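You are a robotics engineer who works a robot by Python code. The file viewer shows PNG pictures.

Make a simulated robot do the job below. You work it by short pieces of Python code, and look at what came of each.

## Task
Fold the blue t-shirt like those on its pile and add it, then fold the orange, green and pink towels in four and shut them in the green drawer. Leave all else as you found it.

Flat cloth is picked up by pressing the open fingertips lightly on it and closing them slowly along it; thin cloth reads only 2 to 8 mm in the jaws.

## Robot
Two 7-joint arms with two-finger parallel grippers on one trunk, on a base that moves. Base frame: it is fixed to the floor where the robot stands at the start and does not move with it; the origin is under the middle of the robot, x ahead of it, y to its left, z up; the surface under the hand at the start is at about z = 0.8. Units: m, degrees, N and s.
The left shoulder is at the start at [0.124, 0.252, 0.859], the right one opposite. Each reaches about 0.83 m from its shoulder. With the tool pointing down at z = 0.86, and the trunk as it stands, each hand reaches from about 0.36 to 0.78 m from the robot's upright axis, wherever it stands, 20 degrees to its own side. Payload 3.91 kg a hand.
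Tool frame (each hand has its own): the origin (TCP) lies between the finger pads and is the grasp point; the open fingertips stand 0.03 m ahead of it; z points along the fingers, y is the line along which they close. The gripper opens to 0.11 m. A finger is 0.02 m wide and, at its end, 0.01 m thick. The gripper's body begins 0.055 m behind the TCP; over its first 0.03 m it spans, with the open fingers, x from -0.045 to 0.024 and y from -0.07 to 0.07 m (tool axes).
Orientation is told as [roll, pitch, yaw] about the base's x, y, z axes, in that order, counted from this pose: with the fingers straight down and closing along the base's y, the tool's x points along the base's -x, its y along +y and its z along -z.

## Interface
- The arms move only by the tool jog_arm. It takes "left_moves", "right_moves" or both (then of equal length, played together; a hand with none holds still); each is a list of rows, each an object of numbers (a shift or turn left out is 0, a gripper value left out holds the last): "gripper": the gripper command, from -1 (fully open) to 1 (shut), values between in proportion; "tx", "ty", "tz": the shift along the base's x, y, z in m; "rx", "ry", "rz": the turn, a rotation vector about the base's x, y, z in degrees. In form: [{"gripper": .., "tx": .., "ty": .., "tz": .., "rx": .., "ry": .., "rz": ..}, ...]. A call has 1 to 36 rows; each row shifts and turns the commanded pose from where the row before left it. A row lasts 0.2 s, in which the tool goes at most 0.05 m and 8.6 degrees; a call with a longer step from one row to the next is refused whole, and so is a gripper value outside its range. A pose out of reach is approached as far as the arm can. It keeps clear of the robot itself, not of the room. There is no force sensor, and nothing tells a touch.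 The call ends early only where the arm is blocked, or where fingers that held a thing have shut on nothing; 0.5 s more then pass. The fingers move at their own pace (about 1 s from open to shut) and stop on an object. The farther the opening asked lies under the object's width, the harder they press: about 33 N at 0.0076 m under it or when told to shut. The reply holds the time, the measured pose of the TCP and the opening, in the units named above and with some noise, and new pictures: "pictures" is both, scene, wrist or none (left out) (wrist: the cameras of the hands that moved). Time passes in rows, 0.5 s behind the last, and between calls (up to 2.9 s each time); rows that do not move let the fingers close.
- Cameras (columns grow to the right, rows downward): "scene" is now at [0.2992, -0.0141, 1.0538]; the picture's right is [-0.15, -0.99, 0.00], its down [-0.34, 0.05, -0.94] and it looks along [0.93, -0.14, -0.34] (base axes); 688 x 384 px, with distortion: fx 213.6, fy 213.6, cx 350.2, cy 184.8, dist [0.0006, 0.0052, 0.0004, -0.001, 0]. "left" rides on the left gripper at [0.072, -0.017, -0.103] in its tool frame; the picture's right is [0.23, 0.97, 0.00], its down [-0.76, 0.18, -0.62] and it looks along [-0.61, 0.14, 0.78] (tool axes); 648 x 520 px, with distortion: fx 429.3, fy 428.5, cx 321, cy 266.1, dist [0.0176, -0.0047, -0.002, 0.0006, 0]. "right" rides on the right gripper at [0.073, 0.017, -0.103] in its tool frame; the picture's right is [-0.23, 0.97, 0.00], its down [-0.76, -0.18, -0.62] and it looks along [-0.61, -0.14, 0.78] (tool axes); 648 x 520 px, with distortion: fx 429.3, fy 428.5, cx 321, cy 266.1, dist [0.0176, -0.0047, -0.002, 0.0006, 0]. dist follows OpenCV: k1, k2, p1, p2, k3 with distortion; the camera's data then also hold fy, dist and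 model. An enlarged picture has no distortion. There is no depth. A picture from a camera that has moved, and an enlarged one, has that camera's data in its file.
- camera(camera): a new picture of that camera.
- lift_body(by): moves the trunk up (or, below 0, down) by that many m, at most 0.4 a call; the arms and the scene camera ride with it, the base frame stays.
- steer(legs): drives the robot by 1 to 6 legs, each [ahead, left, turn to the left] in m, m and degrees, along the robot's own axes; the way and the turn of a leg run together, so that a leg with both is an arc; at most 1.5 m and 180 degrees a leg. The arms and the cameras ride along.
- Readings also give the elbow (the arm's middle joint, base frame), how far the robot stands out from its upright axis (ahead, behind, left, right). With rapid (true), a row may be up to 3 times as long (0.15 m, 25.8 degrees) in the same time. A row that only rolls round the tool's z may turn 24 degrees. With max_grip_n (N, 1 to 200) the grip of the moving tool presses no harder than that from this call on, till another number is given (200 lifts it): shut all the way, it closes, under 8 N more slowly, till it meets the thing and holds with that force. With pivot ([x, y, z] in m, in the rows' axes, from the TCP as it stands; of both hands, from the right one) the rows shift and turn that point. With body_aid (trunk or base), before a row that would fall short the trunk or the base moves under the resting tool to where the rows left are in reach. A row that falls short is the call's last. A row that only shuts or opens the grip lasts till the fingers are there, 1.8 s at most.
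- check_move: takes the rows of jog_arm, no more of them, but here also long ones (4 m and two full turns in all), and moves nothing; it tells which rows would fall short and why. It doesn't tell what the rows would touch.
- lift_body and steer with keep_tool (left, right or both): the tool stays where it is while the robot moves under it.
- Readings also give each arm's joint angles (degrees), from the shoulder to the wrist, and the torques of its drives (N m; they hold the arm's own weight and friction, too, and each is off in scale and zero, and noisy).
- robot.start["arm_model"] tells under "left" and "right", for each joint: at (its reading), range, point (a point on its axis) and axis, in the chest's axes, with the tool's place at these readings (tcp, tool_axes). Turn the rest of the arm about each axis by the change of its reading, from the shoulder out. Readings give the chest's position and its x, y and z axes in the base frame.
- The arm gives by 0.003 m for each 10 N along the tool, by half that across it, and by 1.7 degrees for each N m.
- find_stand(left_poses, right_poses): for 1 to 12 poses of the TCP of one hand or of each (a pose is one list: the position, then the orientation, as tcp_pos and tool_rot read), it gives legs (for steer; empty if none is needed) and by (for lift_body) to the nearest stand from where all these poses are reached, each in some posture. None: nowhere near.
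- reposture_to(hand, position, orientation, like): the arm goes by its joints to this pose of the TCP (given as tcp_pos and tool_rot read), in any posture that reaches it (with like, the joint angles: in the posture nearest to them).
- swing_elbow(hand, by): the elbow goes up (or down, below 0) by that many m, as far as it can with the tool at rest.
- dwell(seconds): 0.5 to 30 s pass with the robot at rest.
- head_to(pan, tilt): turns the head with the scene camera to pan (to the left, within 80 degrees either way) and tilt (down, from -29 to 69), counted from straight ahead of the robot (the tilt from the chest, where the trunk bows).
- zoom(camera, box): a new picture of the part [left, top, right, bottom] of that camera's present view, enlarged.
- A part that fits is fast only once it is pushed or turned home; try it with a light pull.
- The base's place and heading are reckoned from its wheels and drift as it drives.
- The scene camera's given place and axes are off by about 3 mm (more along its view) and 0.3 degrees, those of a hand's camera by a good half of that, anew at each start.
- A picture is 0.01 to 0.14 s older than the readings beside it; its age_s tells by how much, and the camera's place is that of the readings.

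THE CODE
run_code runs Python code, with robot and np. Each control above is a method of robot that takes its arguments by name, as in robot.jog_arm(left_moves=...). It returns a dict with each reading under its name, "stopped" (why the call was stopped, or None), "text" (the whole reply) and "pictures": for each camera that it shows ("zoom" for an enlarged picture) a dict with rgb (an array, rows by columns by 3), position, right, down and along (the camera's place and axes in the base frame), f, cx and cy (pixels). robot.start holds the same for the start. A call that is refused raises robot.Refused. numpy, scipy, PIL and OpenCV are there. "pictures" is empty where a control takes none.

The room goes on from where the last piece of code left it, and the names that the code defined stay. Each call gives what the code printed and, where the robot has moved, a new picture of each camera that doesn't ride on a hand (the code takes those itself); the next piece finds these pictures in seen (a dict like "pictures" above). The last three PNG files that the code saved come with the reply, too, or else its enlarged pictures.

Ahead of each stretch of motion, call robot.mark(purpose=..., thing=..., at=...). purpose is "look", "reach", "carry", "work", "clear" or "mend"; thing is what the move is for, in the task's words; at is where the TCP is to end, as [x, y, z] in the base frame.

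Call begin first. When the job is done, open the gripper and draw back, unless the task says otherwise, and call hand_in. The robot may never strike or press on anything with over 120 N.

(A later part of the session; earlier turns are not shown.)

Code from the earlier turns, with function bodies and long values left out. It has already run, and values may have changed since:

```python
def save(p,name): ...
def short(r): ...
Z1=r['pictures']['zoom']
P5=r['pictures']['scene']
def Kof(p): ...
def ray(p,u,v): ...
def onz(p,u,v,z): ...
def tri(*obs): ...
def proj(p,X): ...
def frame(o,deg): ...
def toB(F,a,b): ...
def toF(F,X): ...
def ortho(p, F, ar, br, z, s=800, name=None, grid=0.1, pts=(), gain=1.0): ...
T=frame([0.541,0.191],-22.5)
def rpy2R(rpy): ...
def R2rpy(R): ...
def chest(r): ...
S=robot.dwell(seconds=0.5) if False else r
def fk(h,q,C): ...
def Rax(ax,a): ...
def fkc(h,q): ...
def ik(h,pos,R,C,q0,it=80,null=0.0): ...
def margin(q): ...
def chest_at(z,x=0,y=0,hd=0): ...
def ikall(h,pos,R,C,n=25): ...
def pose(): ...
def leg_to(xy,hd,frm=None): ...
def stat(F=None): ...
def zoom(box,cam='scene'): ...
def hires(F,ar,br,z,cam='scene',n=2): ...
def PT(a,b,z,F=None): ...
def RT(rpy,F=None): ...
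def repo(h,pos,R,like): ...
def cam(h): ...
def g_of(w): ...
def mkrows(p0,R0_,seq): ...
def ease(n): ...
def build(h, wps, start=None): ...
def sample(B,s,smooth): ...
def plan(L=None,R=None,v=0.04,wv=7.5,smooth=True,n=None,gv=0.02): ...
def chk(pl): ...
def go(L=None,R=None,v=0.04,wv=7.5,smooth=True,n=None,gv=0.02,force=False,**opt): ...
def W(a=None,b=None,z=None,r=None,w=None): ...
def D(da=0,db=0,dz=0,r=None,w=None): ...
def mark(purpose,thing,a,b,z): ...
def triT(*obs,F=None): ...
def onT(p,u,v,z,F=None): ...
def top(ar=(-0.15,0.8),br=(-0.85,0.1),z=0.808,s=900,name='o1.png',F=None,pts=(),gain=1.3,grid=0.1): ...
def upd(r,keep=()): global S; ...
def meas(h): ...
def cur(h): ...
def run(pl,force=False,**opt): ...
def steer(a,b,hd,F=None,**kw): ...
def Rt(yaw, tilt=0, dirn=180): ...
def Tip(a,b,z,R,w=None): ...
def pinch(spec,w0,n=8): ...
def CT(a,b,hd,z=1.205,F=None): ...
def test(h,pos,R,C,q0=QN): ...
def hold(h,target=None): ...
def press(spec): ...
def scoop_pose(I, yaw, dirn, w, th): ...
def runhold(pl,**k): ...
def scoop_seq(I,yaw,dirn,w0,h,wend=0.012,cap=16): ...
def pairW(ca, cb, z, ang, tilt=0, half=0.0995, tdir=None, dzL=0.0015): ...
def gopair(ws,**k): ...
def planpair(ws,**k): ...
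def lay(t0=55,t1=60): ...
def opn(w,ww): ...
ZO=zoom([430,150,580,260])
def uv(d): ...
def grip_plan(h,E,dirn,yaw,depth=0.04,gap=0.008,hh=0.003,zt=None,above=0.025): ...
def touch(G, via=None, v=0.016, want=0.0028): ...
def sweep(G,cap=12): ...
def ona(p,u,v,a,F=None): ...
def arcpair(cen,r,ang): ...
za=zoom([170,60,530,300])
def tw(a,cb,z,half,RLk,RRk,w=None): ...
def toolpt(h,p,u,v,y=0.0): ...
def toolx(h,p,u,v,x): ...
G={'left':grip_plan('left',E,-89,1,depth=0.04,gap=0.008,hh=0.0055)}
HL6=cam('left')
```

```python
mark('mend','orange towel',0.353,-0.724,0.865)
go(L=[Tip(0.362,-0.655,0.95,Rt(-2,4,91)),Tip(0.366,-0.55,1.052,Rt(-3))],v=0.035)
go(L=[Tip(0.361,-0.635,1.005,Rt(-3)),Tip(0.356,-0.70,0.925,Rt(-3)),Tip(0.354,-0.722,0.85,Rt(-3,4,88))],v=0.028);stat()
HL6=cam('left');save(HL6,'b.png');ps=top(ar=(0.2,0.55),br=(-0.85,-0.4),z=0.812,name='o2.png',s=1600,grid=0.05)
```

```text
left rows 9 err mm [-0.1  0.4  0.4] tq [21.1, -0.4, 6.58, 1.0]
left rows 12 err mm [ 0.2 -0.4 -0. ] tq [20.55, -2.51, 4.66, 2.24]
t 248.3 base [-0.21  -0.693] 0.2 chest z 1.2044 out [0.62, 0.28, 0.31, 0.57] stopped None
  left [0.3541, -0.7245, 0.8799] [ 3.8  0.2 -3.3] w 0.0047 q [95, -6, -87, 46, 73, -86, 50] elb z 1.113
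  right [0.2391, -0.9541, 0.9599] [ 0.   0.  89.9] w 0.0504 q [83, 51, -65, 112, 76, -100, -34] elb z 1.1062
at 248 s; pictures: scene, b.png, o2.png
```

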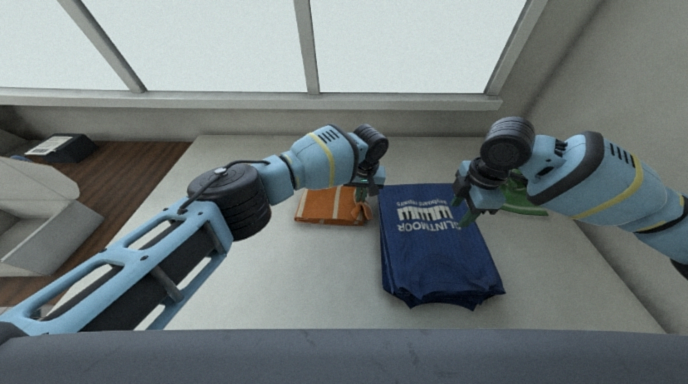

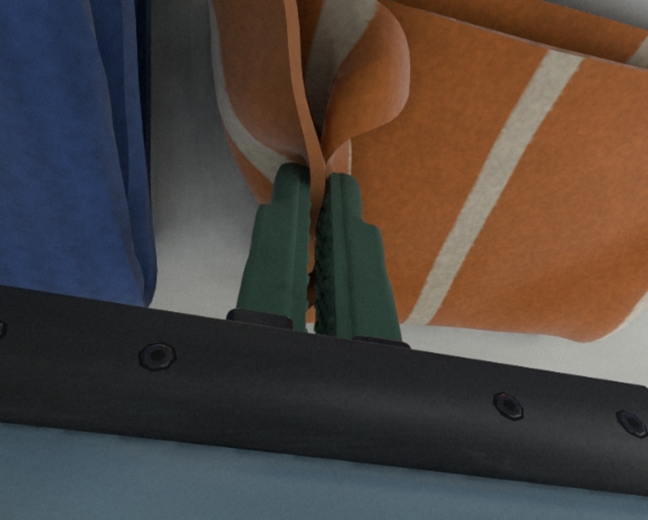

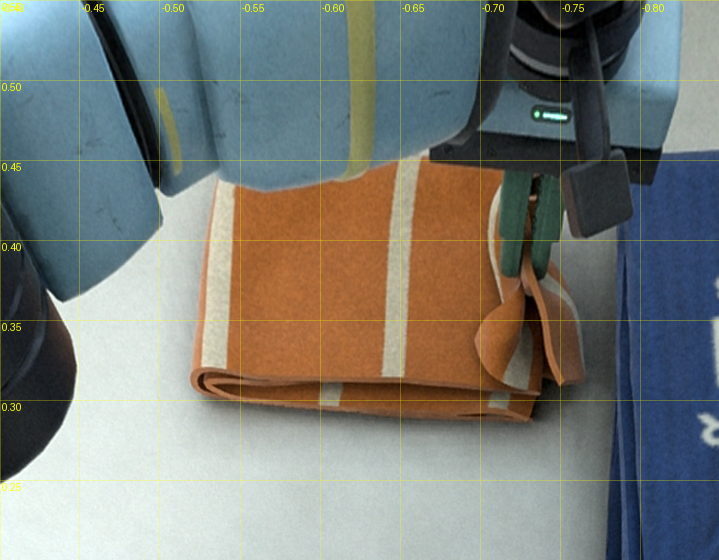

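```python
go(L=[Tip(0.36,-0.66,0.95,Rt(-3)),Tip(0.364,-0.53,1.02,Rt(-3)),Tip(0.366,-0.44,1.0,Rt(-3))],v=0.035)
go(L=[Tip(0.364,-0.53,1.015,Rt(-3)),Tip(0.358,-0.635,0.975,Rt(-3))],v=0.028);stat()
ps=top(ar=(0.2,0.55),br=(-0.85,-0.4),z=0.812,name='o2.png',s=1600,grid=0.05);HR6=cam('right');save(HR6,'right.png');save(cam('left'),'left.png')
```

```text
left rows 12 err mm [-0.3  0.5 -0.2] tq [20.19, 0.2, 6.75, 1.53]
left rows 9 err mm [ 0.3 -0.3 -0.4] tq [21.54, -1.46, 6.59, 1.73]
t 253.6 base [-0.21  -0.693] 0.2 chest z 1.2047 out [0.62, 0.28, 0.37, 0.57] stopped None
  left [0.3583, -0.6353, 1.0046] [ 0.3 -0.3 -2.8] w 0.0047 q [103, 13, -79, 70, 80, -97, 53] elb z 1.164
  right [0.2391, -0.954, 0.9598] [ 0.   0.  89.9] w 0.0504 q [83, 51, -65, 112, 76, -100, -34] elb z 1.1062
at 254 s; pictures: scene, o2.png, right.png, left.png
```

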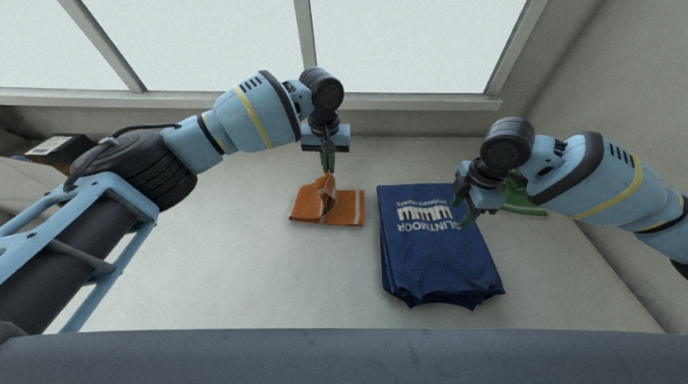

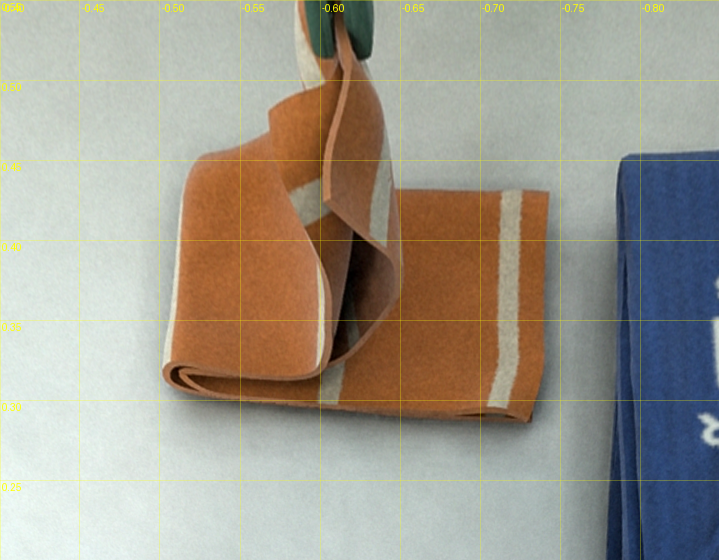

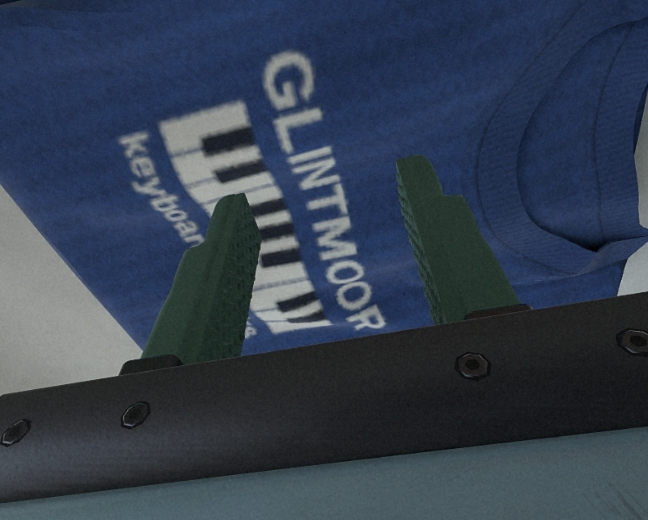

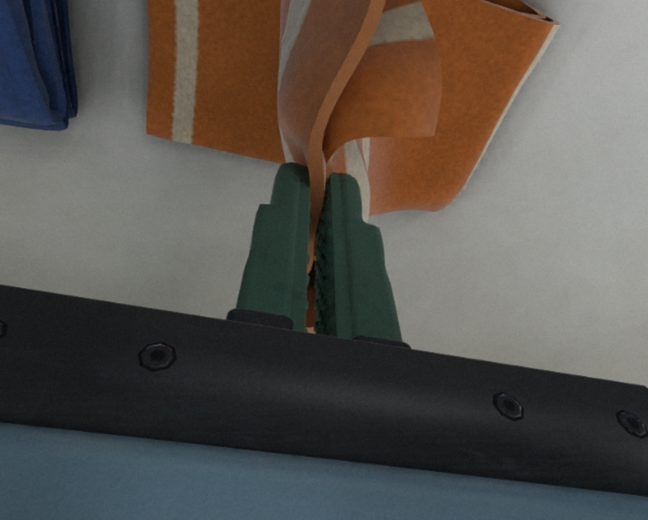

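```python
mark('work','orange towel',0.352,-0.722,0.863)
go(L=[Tip(0.354,-0.685,0.90,Rt(-3)),Tip(0.352,-0.720,0.833,Rt(-3,5,88))],v=0.022);stat()
ps=top(ar=(0.2,0.55),br=(-0.85,-0.4),z=0.812,name='o2.png',s=1600,grid=0.05);save(cam('left'),'left.png')
```

```text
left rows 9 err mm [-0.8  0.5  0.8] tq [20.3, -3.53, 4.23, 1.5]
t 256.4 base [-0.21  -0.693] 0.2 chest z 1.2046 out [0.62, 0.28, 0.31, 0.57] stopped None
  left [0.3511, -0.7221, 0.8637] [ 4.8  0.5 -3. ] w 0.0047 q [93, -7, -87, 45, 72, -86, 50] elb z 1.1051
  right [0.239, -0.9542, 0.9599] [ 0.   0.  89.9] w 0.0504 q [83, 51, -65, 112, 76, -100, -34] elb z 1.1062
at 256 s; pictures: scene, o2.png, left.png
```

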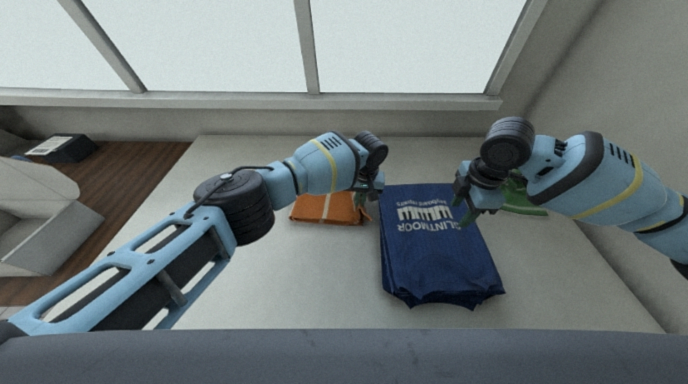

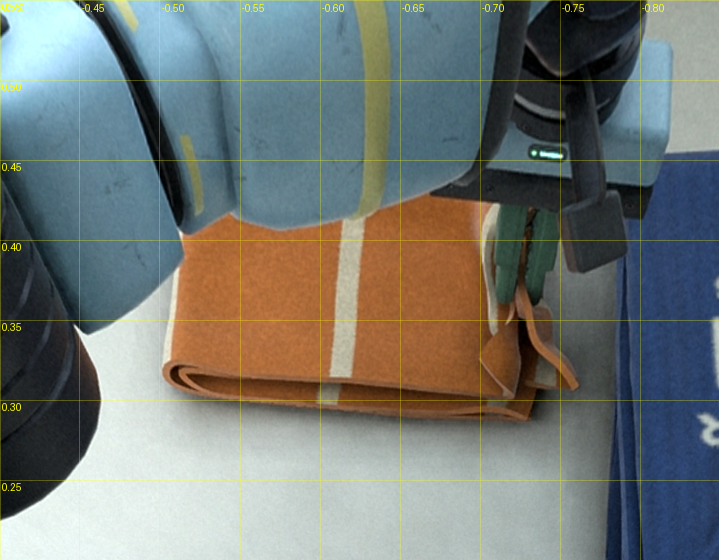

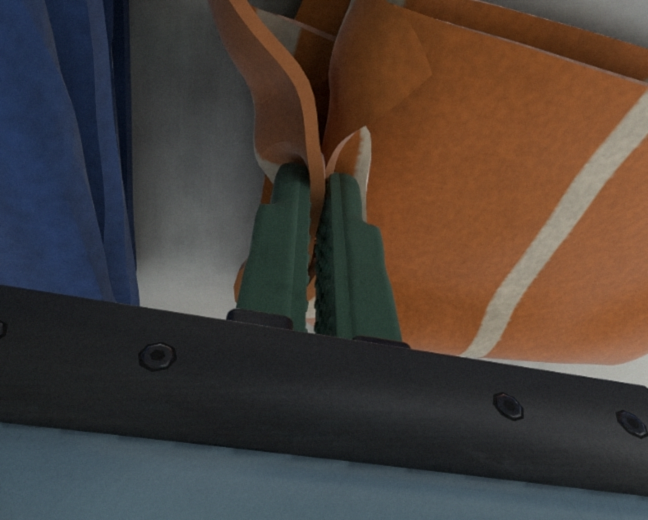

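```python
mark('clear','orange towel',0.34,-0.69,0.91)
R5=Rt(-3,5,88)
go(L=[Tip(0.352,-0.720,0.833,R5,0.04),Tip(0.352,-0.726,0.85,R5,0.045),Tip(0.34,-0.69,0.885,Rt(-3),0.03)],v=0.02,gv=0.012);stat()
ps=top(ar=(0.2,0.55),br=(-0.85,-0.4),z=0.815,name='o2.png',s=1600,grid=0.05);HL6=cam('left');save(HL6,'left.png')
```

```text
left rows 8 err mm [ 0.5 -0.1 -0.6] tq [21.09, -2.61, 5.77, 1.76]
t 258.6 base [-0.21  -0.693] 0.2 chest z 1.2043 out [0.6, 0.28, 0.33, 0.57] stopped None
  left [0.3405, -0.6901, 0.9144] [ 0.1  0.  -3. ] w 0.029 q [96, 5, -84, 65, 75, -89, 56] elb z 1.12
  right [0.2391, -0.9542, 0.9597] [ 0.1  0.  89.8] w 0.0504 q [83, 51, -65, 112, 76, -100, -34] elb z 1.1062
at 259 s; pictures: scene, o2.png, left.png
```

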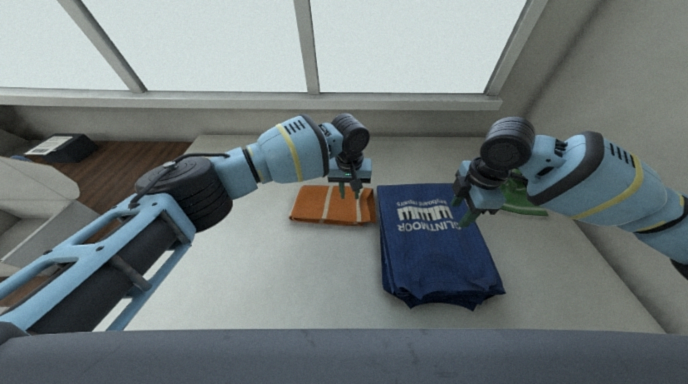

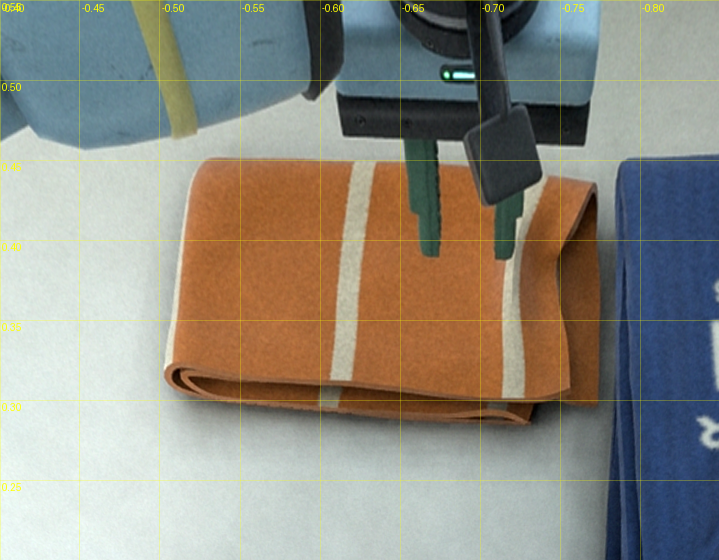

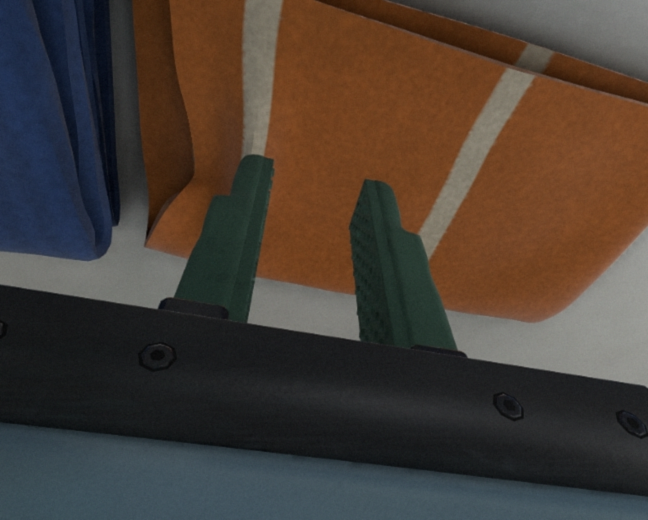

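```python
mark('mend','orange towel',0.365,-0.61,0.845)
Rv=Rt(-3)
go(L=[Tip(0.368,-0.665,0.84,Rv,0.05),Tip(0.368,-0.665,0.8145,Rv,0.05)],v=0.02)
go(L=[Tip(0.368,-0.615,0.8145,Rv,0.05)],v=0.012);stat()
ps=top(ar=(0.2,0.55),br=(-0.85,-0.4),z=0.815,name='o2.png',s=1600,grid=0.05);HL6=cam('left');save(HL6,'left.png')
```

```text
left rows 6 err mm [ 0.  -0.6  3.3] tq [17.97, -1.78, 3.6, 2.12]
left rows 6 err mm [ 0.5 -2.7  3. ] tq [17.14, 0.02, 3.74, 1.45]
t 261.7 base [-0.21  -0.693] 0.2 chest z 1.2046 out [0.63, 0.28, 0.36, 0.57] stopped None
  left [0.3685, -0.6177, 0.8475] [-0.2 -0.2 -3.1] w 0.0499 q [91, 11, -85, 60, 73, -81, 46] elb z 1.0921
  right [0.2387, -0.9545, 0.9597] [ 0.  -0.1 89.9] w 0.0504 q [83, 51, -65, 112, 76, -100, -34] elb z 1.1062
at 262 s; pictures: scene, o2.png, left.png
```

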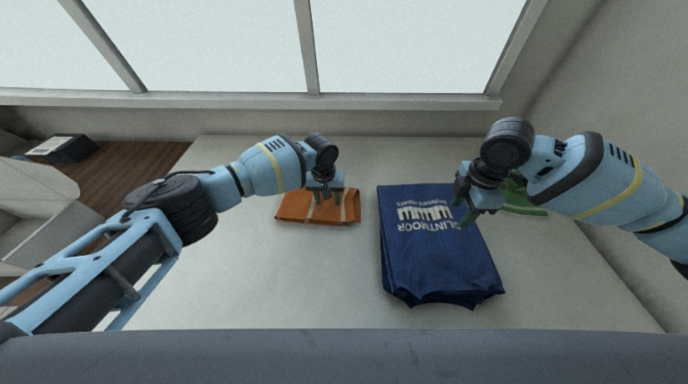

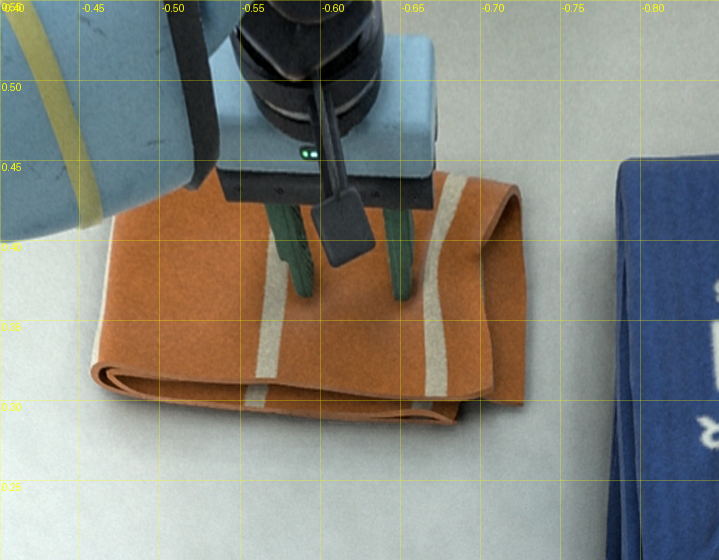

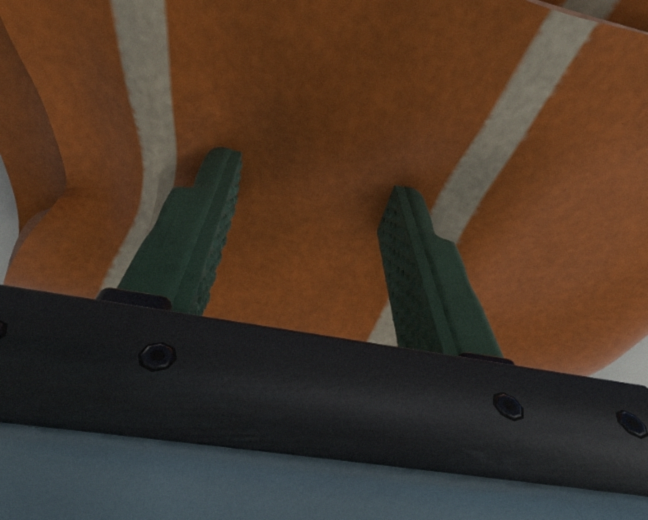

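```python
mark('mend','orange towel',0.345,-0.70,0.84)
G={'left':grip_plan('left',(0.345,-0.723),88,-2,depth=0.040,gap=0.007,hh=0.0145,zt=0.803)}
go(L=[Tip(0.36,-0.63,0.85,Rv,0.05),G['left']['pre']],v=0.025);print(touch(G));save(cam('left'),'a.png')
sweep(G,cap=16);print(S['left_grip_width'])
go(L=[Tip(0.345,-0.675,0.87,Rt(-2,6,88))],v=0.02);stat()
save(cam('left'),'b.png');ps=top(ar=(0.2,0.55),br=(-0.85,-0.4),z=0.812,name='o2.png',s=1600,grid=0.05)
```

```text
left rows 7 err mm [-0.2 -0.3  0.5] tq [20.81, -3.16, 3.94, 1.93]
left rows 2 err mm [ 0.6 -0.3  4.2] tq [14.8, -3.46, 2.35, 1.69]
{'left': np.float64(0.0042)}
left rows 9 err mm [ 1.  -1.5  1.5] tq [17.3, -2.65, 2.69, 1.03]
0.0066
left rows 5 err mm [ 0.6 -0.1  0.1] tq [21.02, -2.82, 5.75, 1.73]
t 268.2 base [-0.21  -0.693] 0.2 chest z 1.2046 out [0.61, 0.28, 0.32, 0.57] stopped None
  left [0.3454, -0.6782, 0.8999] [ 6.  -0.4 -2. ] w 0.0062 q [96, 3, -86, 61, 72, -91, 56] elb z 1.1171
  right [0.2395, -0.9544, 0.9598] [ 0.   0.  89.8] w 0.0504 q [83, 51, -65, 112, 76, -100, -34] elb z 1.1062
at 268 s; pictures: scene, a.png, b.png, o2.png
```

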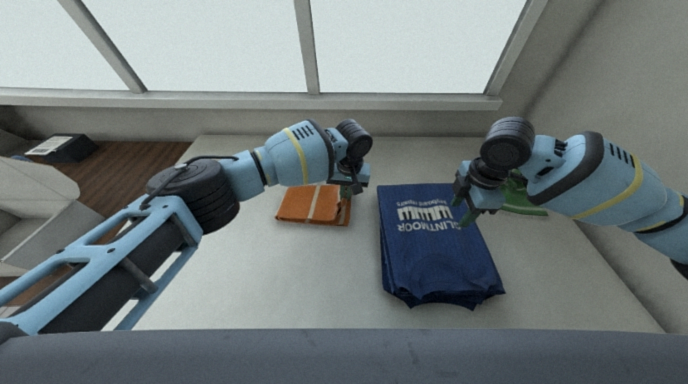

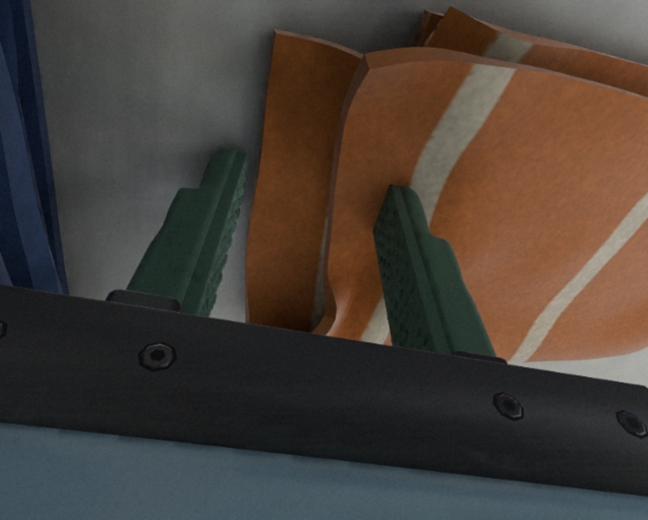

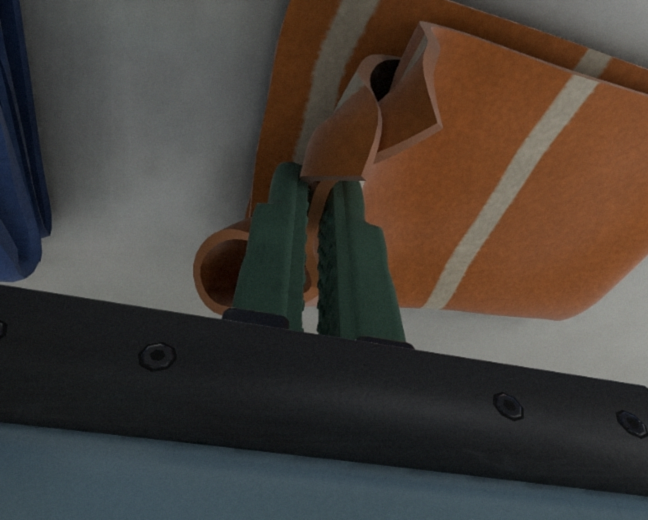

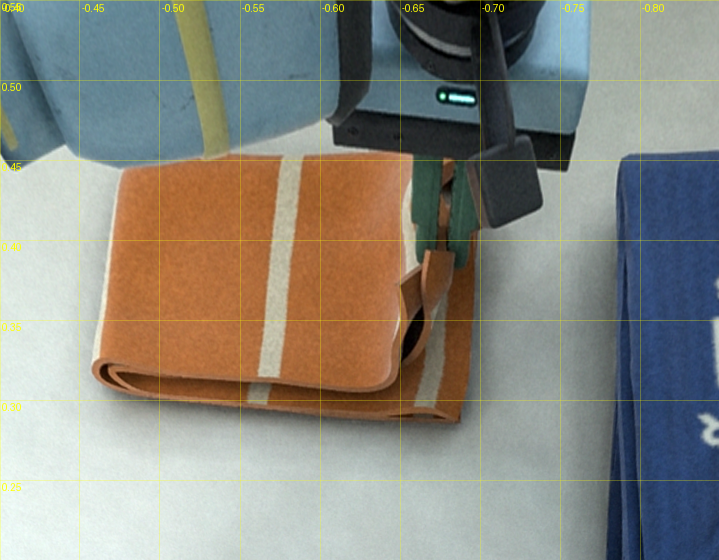

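```python
go(L=[Tip(0.348,-0.60,0.96,Rv),Tip(0.353,-0.48,0.995,Rv),Tip(0.358,-0.375,0.96,Rv)],v=0.035)
go(L=[Tip(0.352,-0.46,0.958,Rv),Tip(0.345,-0.555,0.95,Rv)],v=0.028);stat()
save(cam('left'),'b.png');ps=top(ar=(0.2,0.55),br=(-0.8,-0.35),z=0.812,name='o2.png',s=1600,grid=0.05)
```

```text
left rows 12 err mm [ 0.1  0.1 -0.4] tq [19.02, 0.12, 6.7, 1.54]
left rows 8 err mm [-0.6 -0.6 -0.4] tq [20.25, -0.11, 7.05, 1.87]
t 273.3 base [-0.21  -0.693] 0.2 chest z 1.2046 out [0.61, 0.28, 0.45, 0.57] stopped None
  left [0.3444, -0.5556, 0.9796] [ 0.3  0.  -2.9] w 0.0062 q [100, 26, -80, 81, 80, -95, 51] elb z 1.15
  right [0.2394, -0.9542, 0.9596] [ 0.1  0.  89.9] w 0.0504 q [83, 51, -65, 112, 76, -100, -34] elb z 1.1062
at 274 s; pictures: scene, b.png, o2.png
```

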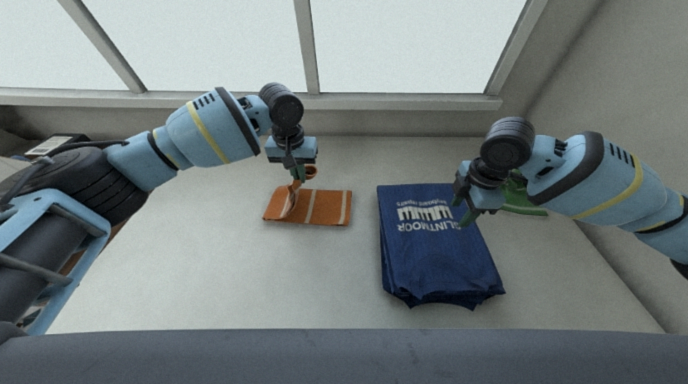

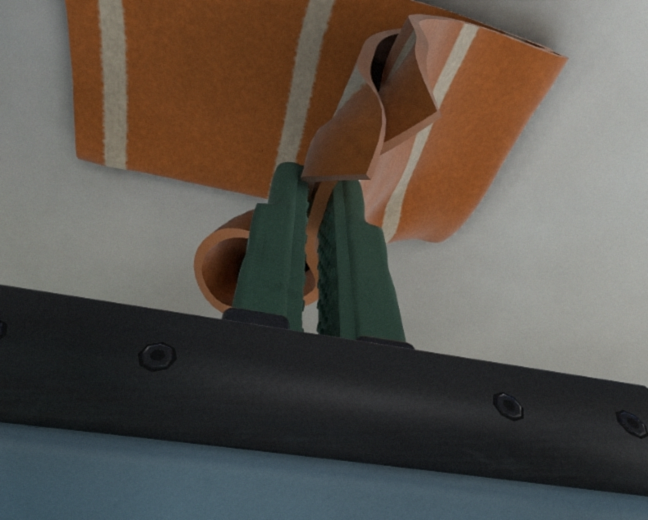

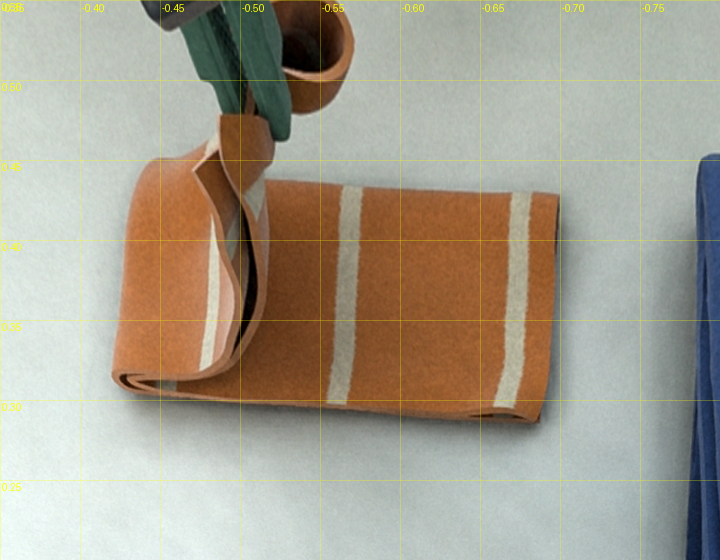

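```python
go(L=[Tip(0.343,-0.594,0.965,Rv)],v=0.015);stat()
ps=top(ar=(0.2,0.55),br=(-0.8,-0.35),z=0.812,name='o2.png',s=1600,grid=0.05)
```

```text
left rows 4 err mm [0.5 0.2 0.6] tq [20.3, -0.58, 6.79, 1.8]
t 275.2 base [-0.21  -0.693] 0.2 chest z 1.2046 out [0.61, 0.28, 0.42, 0.57] stopped None
  left [0.3435, -0.5938, 0.9956] [-0.1  0.  -3.3] w 0.0062 q [101, 21, -79, 79, 81, -96, 54] elb z 1.1559
  right [0.2395, -0.9542, 0.9597] [ 0.1  0.  89.9] w 0.0504 q [83, 51, -65, 112, 76, -100, -34] elb z 1.1062
at 276 s; pictures: scene, o2.png
```

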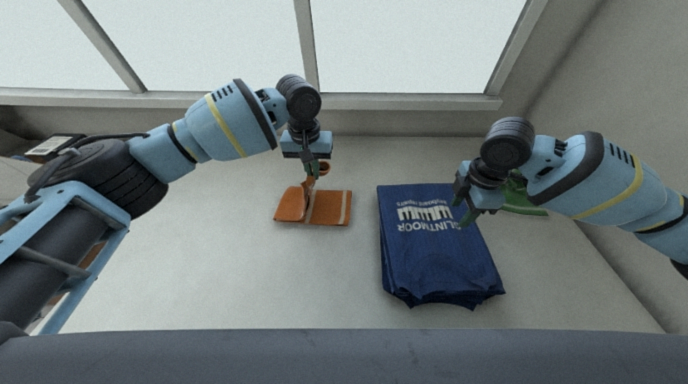

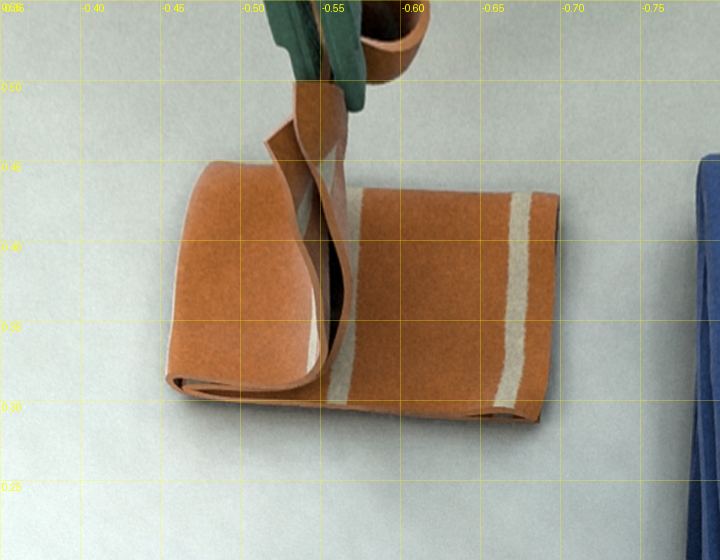

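```python
mark('work','orange towel',0.34,-0.672,0.865)
go(L=[Tip(0.341,-0.632,0.90,Rv),Tip(0.340,-0.670,0.835,Rt(-3,10,88))],v=0.022)
ps=top(ar=(0.2,0.55),br=(-0.8,-0.35),z=0.815,name='o1.png',s=1600,grid=0.05)
mark('clear','orange towel',0.30,-0.62,0.95)
R5=Rt(-3,10,88)
go(L=[Tip(0.340,-0.670,0.835,R5,0.04),Tip(0.34,-0.695,0.84,R5,0.045),Tip(0.335,-0.70,0.875,Rt(-3),0.045),Tip(0.30,-0.60,0.95,Rt(-10),0.05)],v=0.025,gv=0.012);stat()
ps=top(ar=(0.2,0.55),br=(-0.8,-0.35),z=0.815,name='o2.png',s=1600,grid=0.05);HL6=cam('left');save(HL6,'left.png')
```

```text
left rows 9 err mm [-0.5  0.4 -0.5] tq [20.03, -2.04, 5.16, 2.07]
left rows 13 err mm [ 0.6 -0.7 -0.1] tq [19.03, -0.5, 6.8, 1.66]
t 286.5 base [-0.21  -0.693] 0.2 chest z 1.2033 out [0.56, 0.28, 0.43, 0.57] stopped None
  left [0.3006, -0.6007, 0.9799] [  0.3  -0.3 -10. ] w 0.0502 q [100, 24, -80, 91, 80, -96, 55] elb z 1.1452
  right [0.2395, -0.9544, 0.9597] [ 0.1  0.  89.8] w 0.0504 q [83, 51, -64, 112, 76, -100, -34] elb z 1.1049
at 286 s; pictures: scene, o1.png, o2.png, left.png
```

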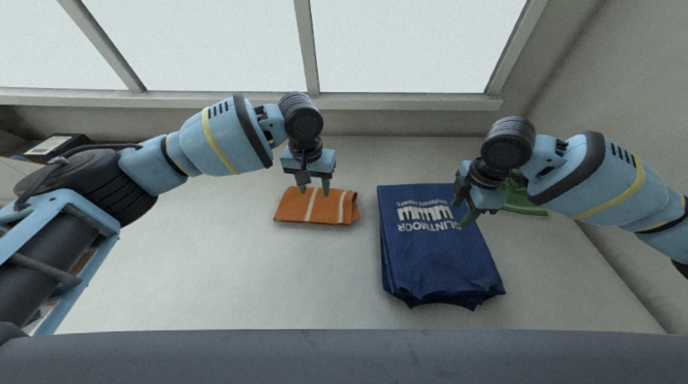

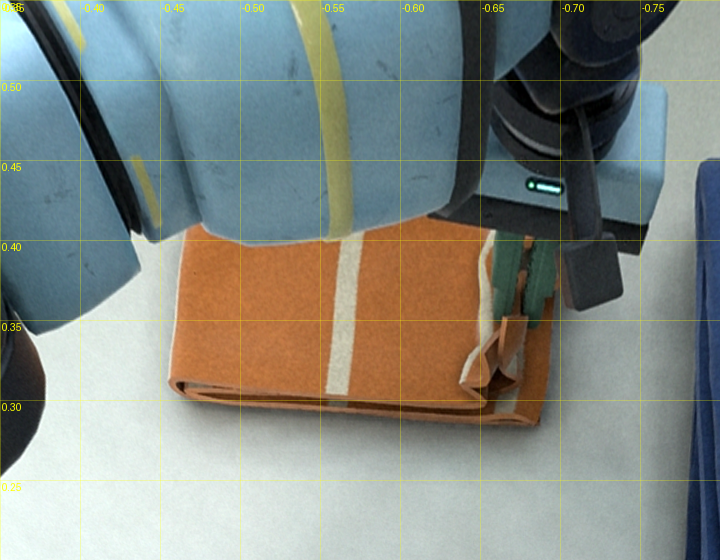

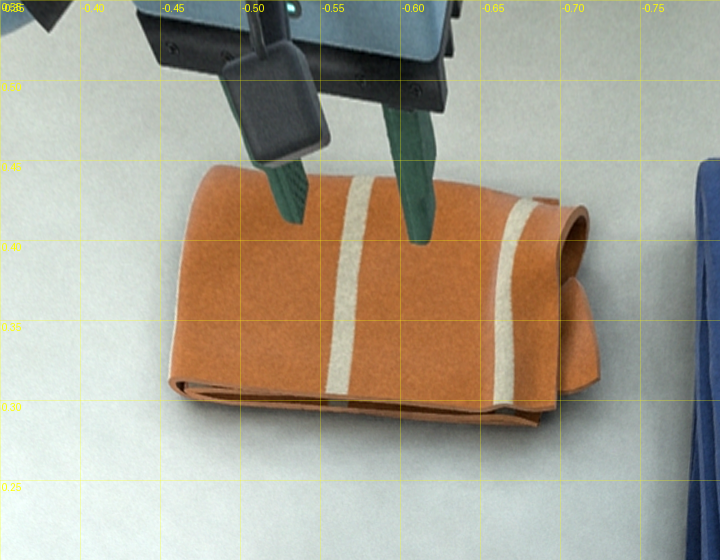

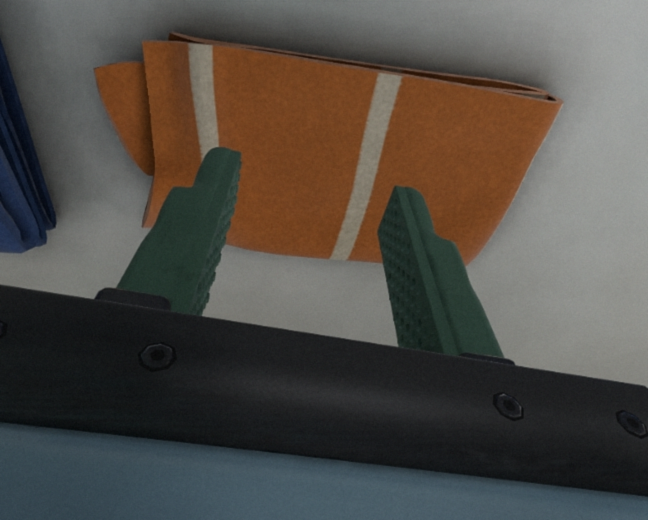

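```python
save(zoom([305,180,385,232]),'a.png');save(zoom([60,10,300,250],'left'),'b.png')
```

```text
at 286 s; pictures: a.png, b.png
```

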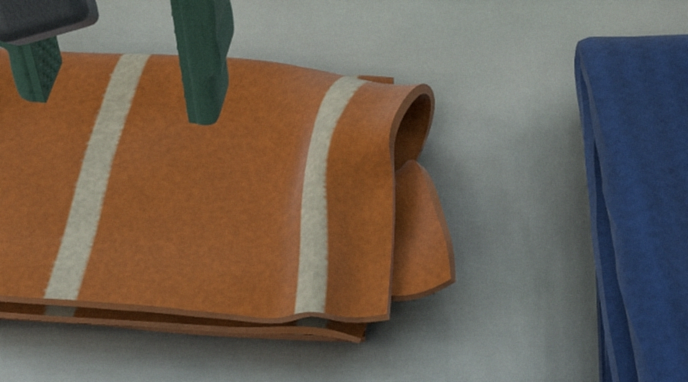

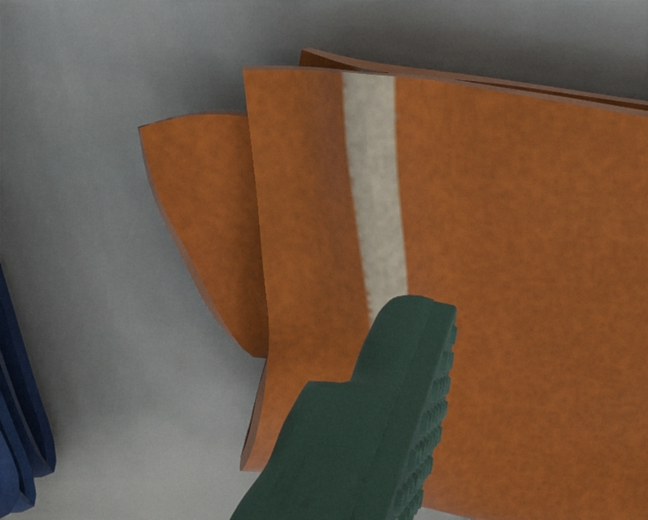

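```python
save(zoom([470,150,590,235]),'a.png')
ZG=za
_=ortho([P5,Z1],T,(0.2,0.75),(-1.45,-0.95),0.81,s=1400,name='o1.png',gain=1.5,grid=0.05)
_=ortho([ZO],T,(0.2,0.75),(-1.45,-0.95),0.81,s=1400,name='o2.png',gain=1.5,grid=0.05)
```

```text
at 286 s; pictures: a.png, o1.png, o2.png
```

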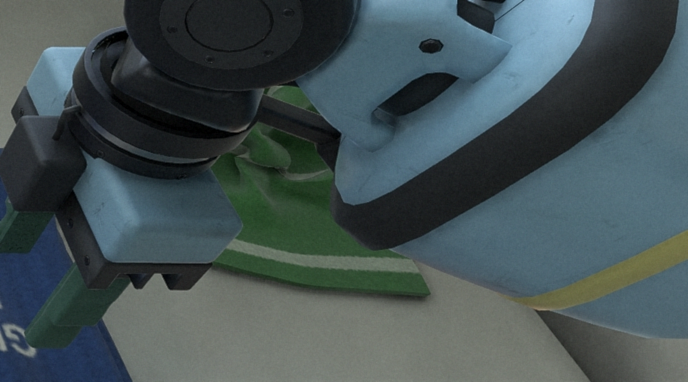

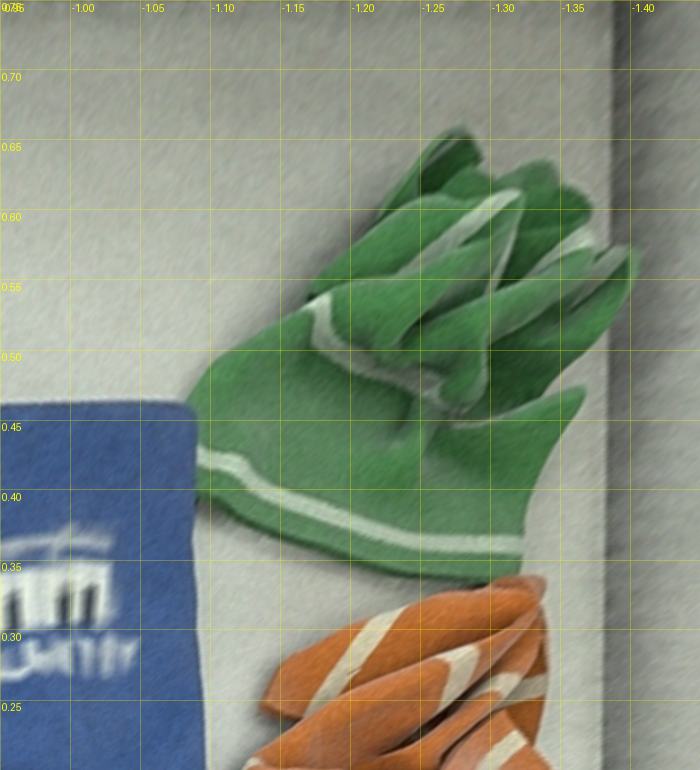

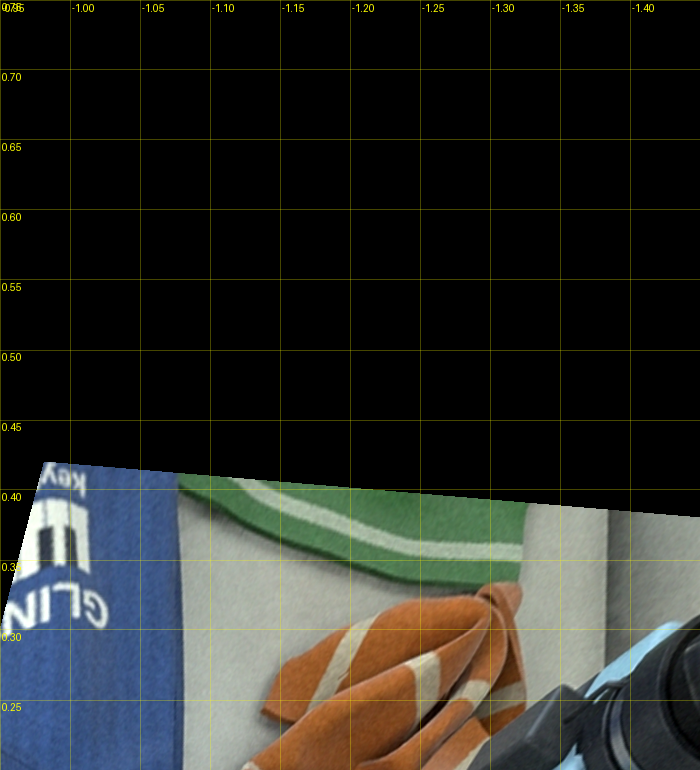

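```python
mark('reach','green towel',0.41,-1.08,0.95)
pl=plan(R=[W(0.405,-1.085,0.95,[0,0,-10],0.05)],L=[W(0.2,-0.48,1.0,[0,0,-40],0.05)]);print(chk(pl));run(pl);stat()
HR6=cam('right');save(HR6,'right.png');ZG=zoom([440,150,580,235]);save(ZG,'a.png')
_=ortho([HR6],T,(0.3,0.55),(-1.25,-0.98),0.803,s=2500,name='b.png',gain=1.8,grid=0.02)
```

```text
every row is in reach
left rows 15 err mm [ 0.5  0.1 -0.7] tq [15.14, 0.61, 6.41, 0.82]
right rows 15 err mm [0.3 1.6 0.3] tq [24.82, 2.17, 7.31, 4.29]
t 289.9 base [-0.21  -0.693] 0.2 chest z 1.2041 out [0.66, 0.28, 0.56, 0.51] stopped None
  left [0.2005, -0.4799, 0.9993] [ -0.3  -0.1 -40. ] w 0.0502 q [97, 50, -76, 121, 85, -97, 29] elb z 1.153
  right [0.4053, -1.0834, 0.9503] [ -0.3   0.2 -10.1] w 0.0504 q [90, 37, -58, 57, 66, -97, 24] elb z 1.1158
at 290 s; pictures: scene, right.png, a.png, b.png
```

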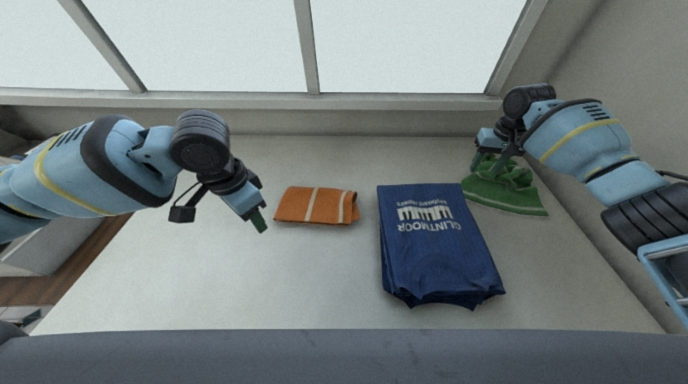

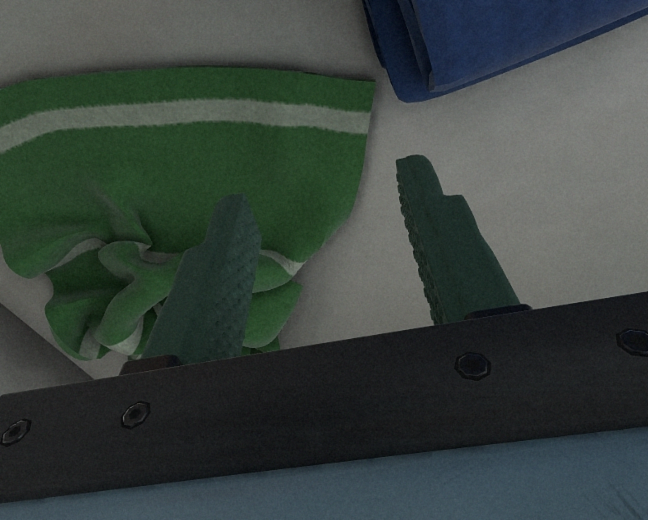

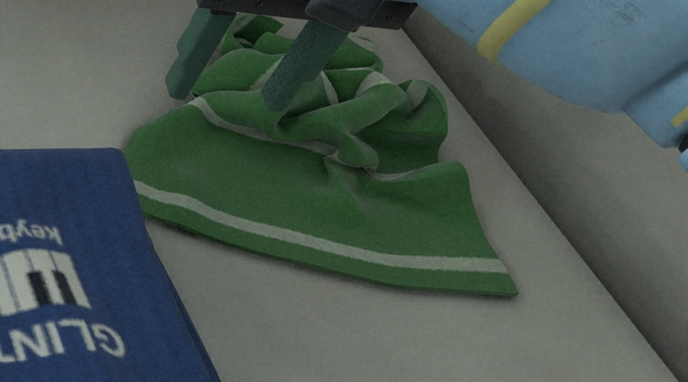

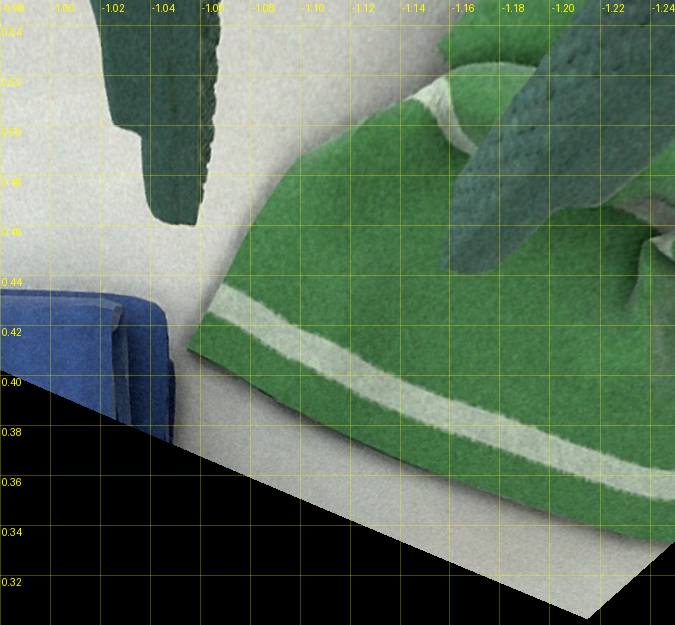

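```python
E=np.array([0.411,-1.055])+0.022*uv(-30)
G={'right':grip_plan('right',E,-120,-30,depth=0.036,gap=0.007,hh=0.0038,zt=0.798,above=0.05)}
mark('reach','green towel',0.425,-1.08,0.83)
print(chk(plan(R=[G['right']['pre'],G['right']['on']])))
print(touch(G,v=0.018));save(cam('right'),'a.png')
mark('work','green towel',0.413,-1.095,0.83)
sweep(G);stat();save(cam('right'),'right.png')
```

```text
every row is in reach
right rows 9 err mm [-0.4 -1.   4.3] tq [20.64, 1.17, 3.1, 3.24]
{'right': np.float64(0.0043)}
right rows 9 err mm [1.3 1.3 4.1] tq [20.84, 1.96, 1.95, 1.83]
t 294.4 base [-0.21  -0.693] 0.2 chest z 1.2042 out [0.69, 0.28, 0.56, 0.45] stopped None
  left [0.2002, -0.4792, 0.9994] [ -0.3  -0.1 -39.9] w 0.0502 q [97, 50, -76, 121, 85, -97, 29] elb z 1.153
  right [0.4186, -1.0868, 0.8314] [-11.1  -0.1 -29.6] w 0.0047 q [88, 20, -62, 24, 54, -85, 32] elb z 1.09
at 295 s; pictures: scene, a.png, right.png
```

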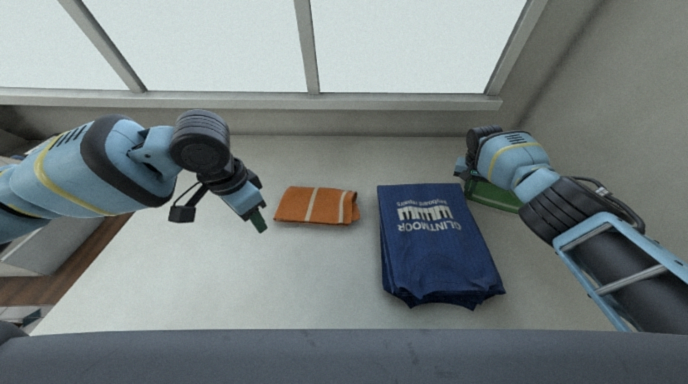

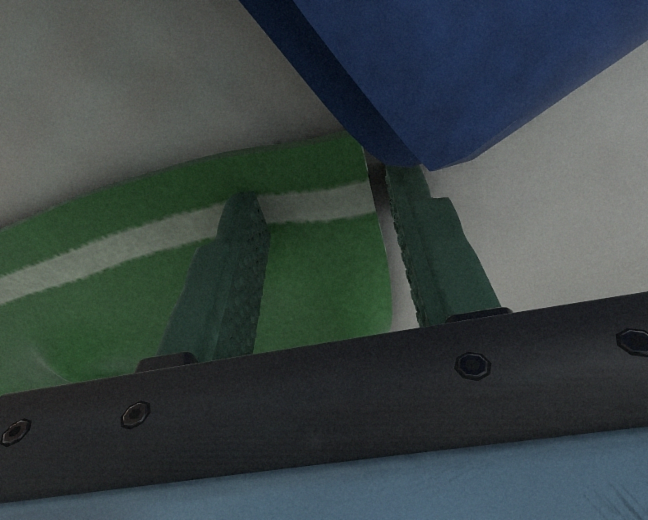

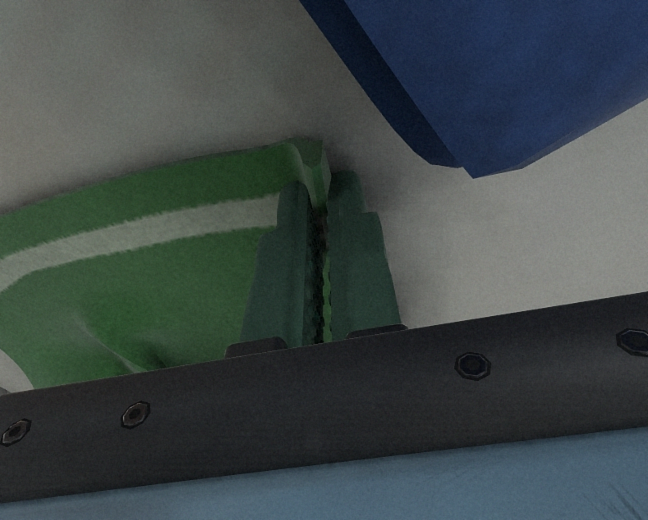

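```python
mark('carry','green towel',0.23,-0.44,1.44)
pl=plan(R=[Tip(0.405,-1.12,0.90,Rt(-25,8,-60)),Tip(0.40,-1.17,1.16,Rt(25,30,-25)),Tip(0.39,-1.14,1.44,Rt(90,65,-12))],v=0.04);print(chk(pl));run(pl);stat()
za=zoom([400,0,688,230]);save(za,'a.png')
```

```text
every row is in reach
right rows 21 err mm [-0.  -1.1 -0.1] tq [17.9, -2.99, 7.36, 0.96]
t 299.6 base [-0.21  -0.693] 0.2 chest z 1.2035 out [0.61, 0.28, 0.56, 0.58] stopped None
  left [0.2007, -0.4798, 0.9995] [ -0.3  -0.1 -39.9] w 0.0502 q [99, 51, -78, 121, 86, -96, 29] elb z 1.157
  right [0.3634, -1.1355, 1.4526] [-64.3  10.9  83.4] w 0.0043 q [132, 54, -57, 84, 57, -88, -72] elb z 1.293
at 300 s; pictures: scene, a.png
```

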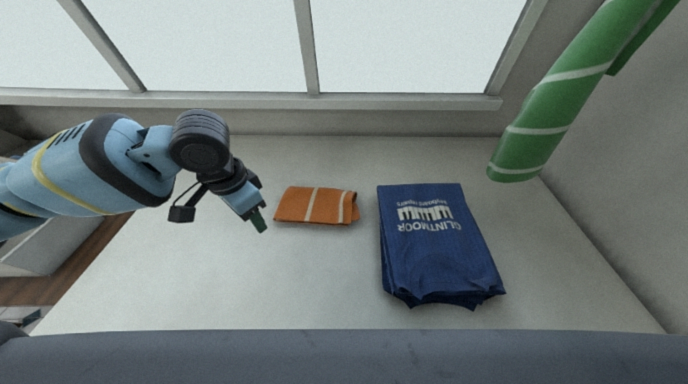

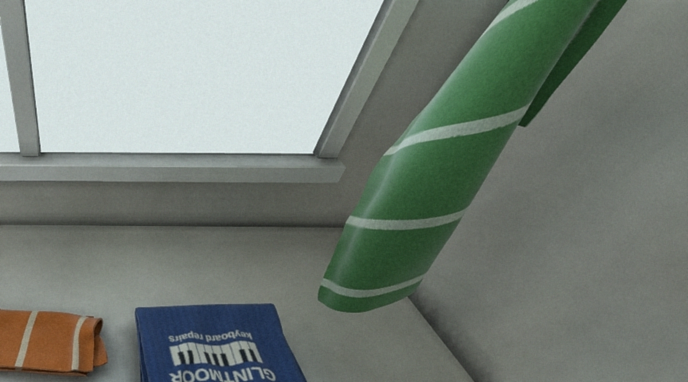

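```python
steer(-0.40,-0.40,0)
mark('reach','green towel',0.10,-0.38,0.99)
pl=plan(R=[Tip(0.25,-0.42,1.44,Rt(179,70,0))],L=[Tip(0.11,-0.38,0.99,Rt(0,85,0),0.05)],v=0.03,wv=6);print(chk(pl));run(pl)
upd(robot.head_to(pan=0,tilt=35));upd(robot.dwell(seconds=3));stat()
ZA=zoom([250,0,470,250]);save(ZA,'a.png');HL5=cam('left');save(HL5,'left.png')
```

```text
every row is in reach
left rows 17 err mm [ 0.8 -0.5  1. ] tq [14.61, -1.72, 5.72, 4.39]
right rows 17 err mm [ 0.8 -0.6  0.2] tq [23.23, 1.69, 7.71, -1.75]
t 314.8 base [-0.401 -0.403] -0.5 chest z 1.2044 out [0.66, 0.28, 0.4, 0.34] stopped None
  left [0.0808, -0.3802, 0.9936] [  3.8 -84.9  -4.1] w 0.0502 q [79, 19, -96, 118, -28, -100, 91] elb z 1.0281
  right [0.2223, -0.421, 1.4506] [ -3.3  70.  176.5] w 0.0044 q [141, 7, -77, 68, 52, -81, -119] elb z 1.3749
at 315 s; pictures: scene, a.png, left.png
```

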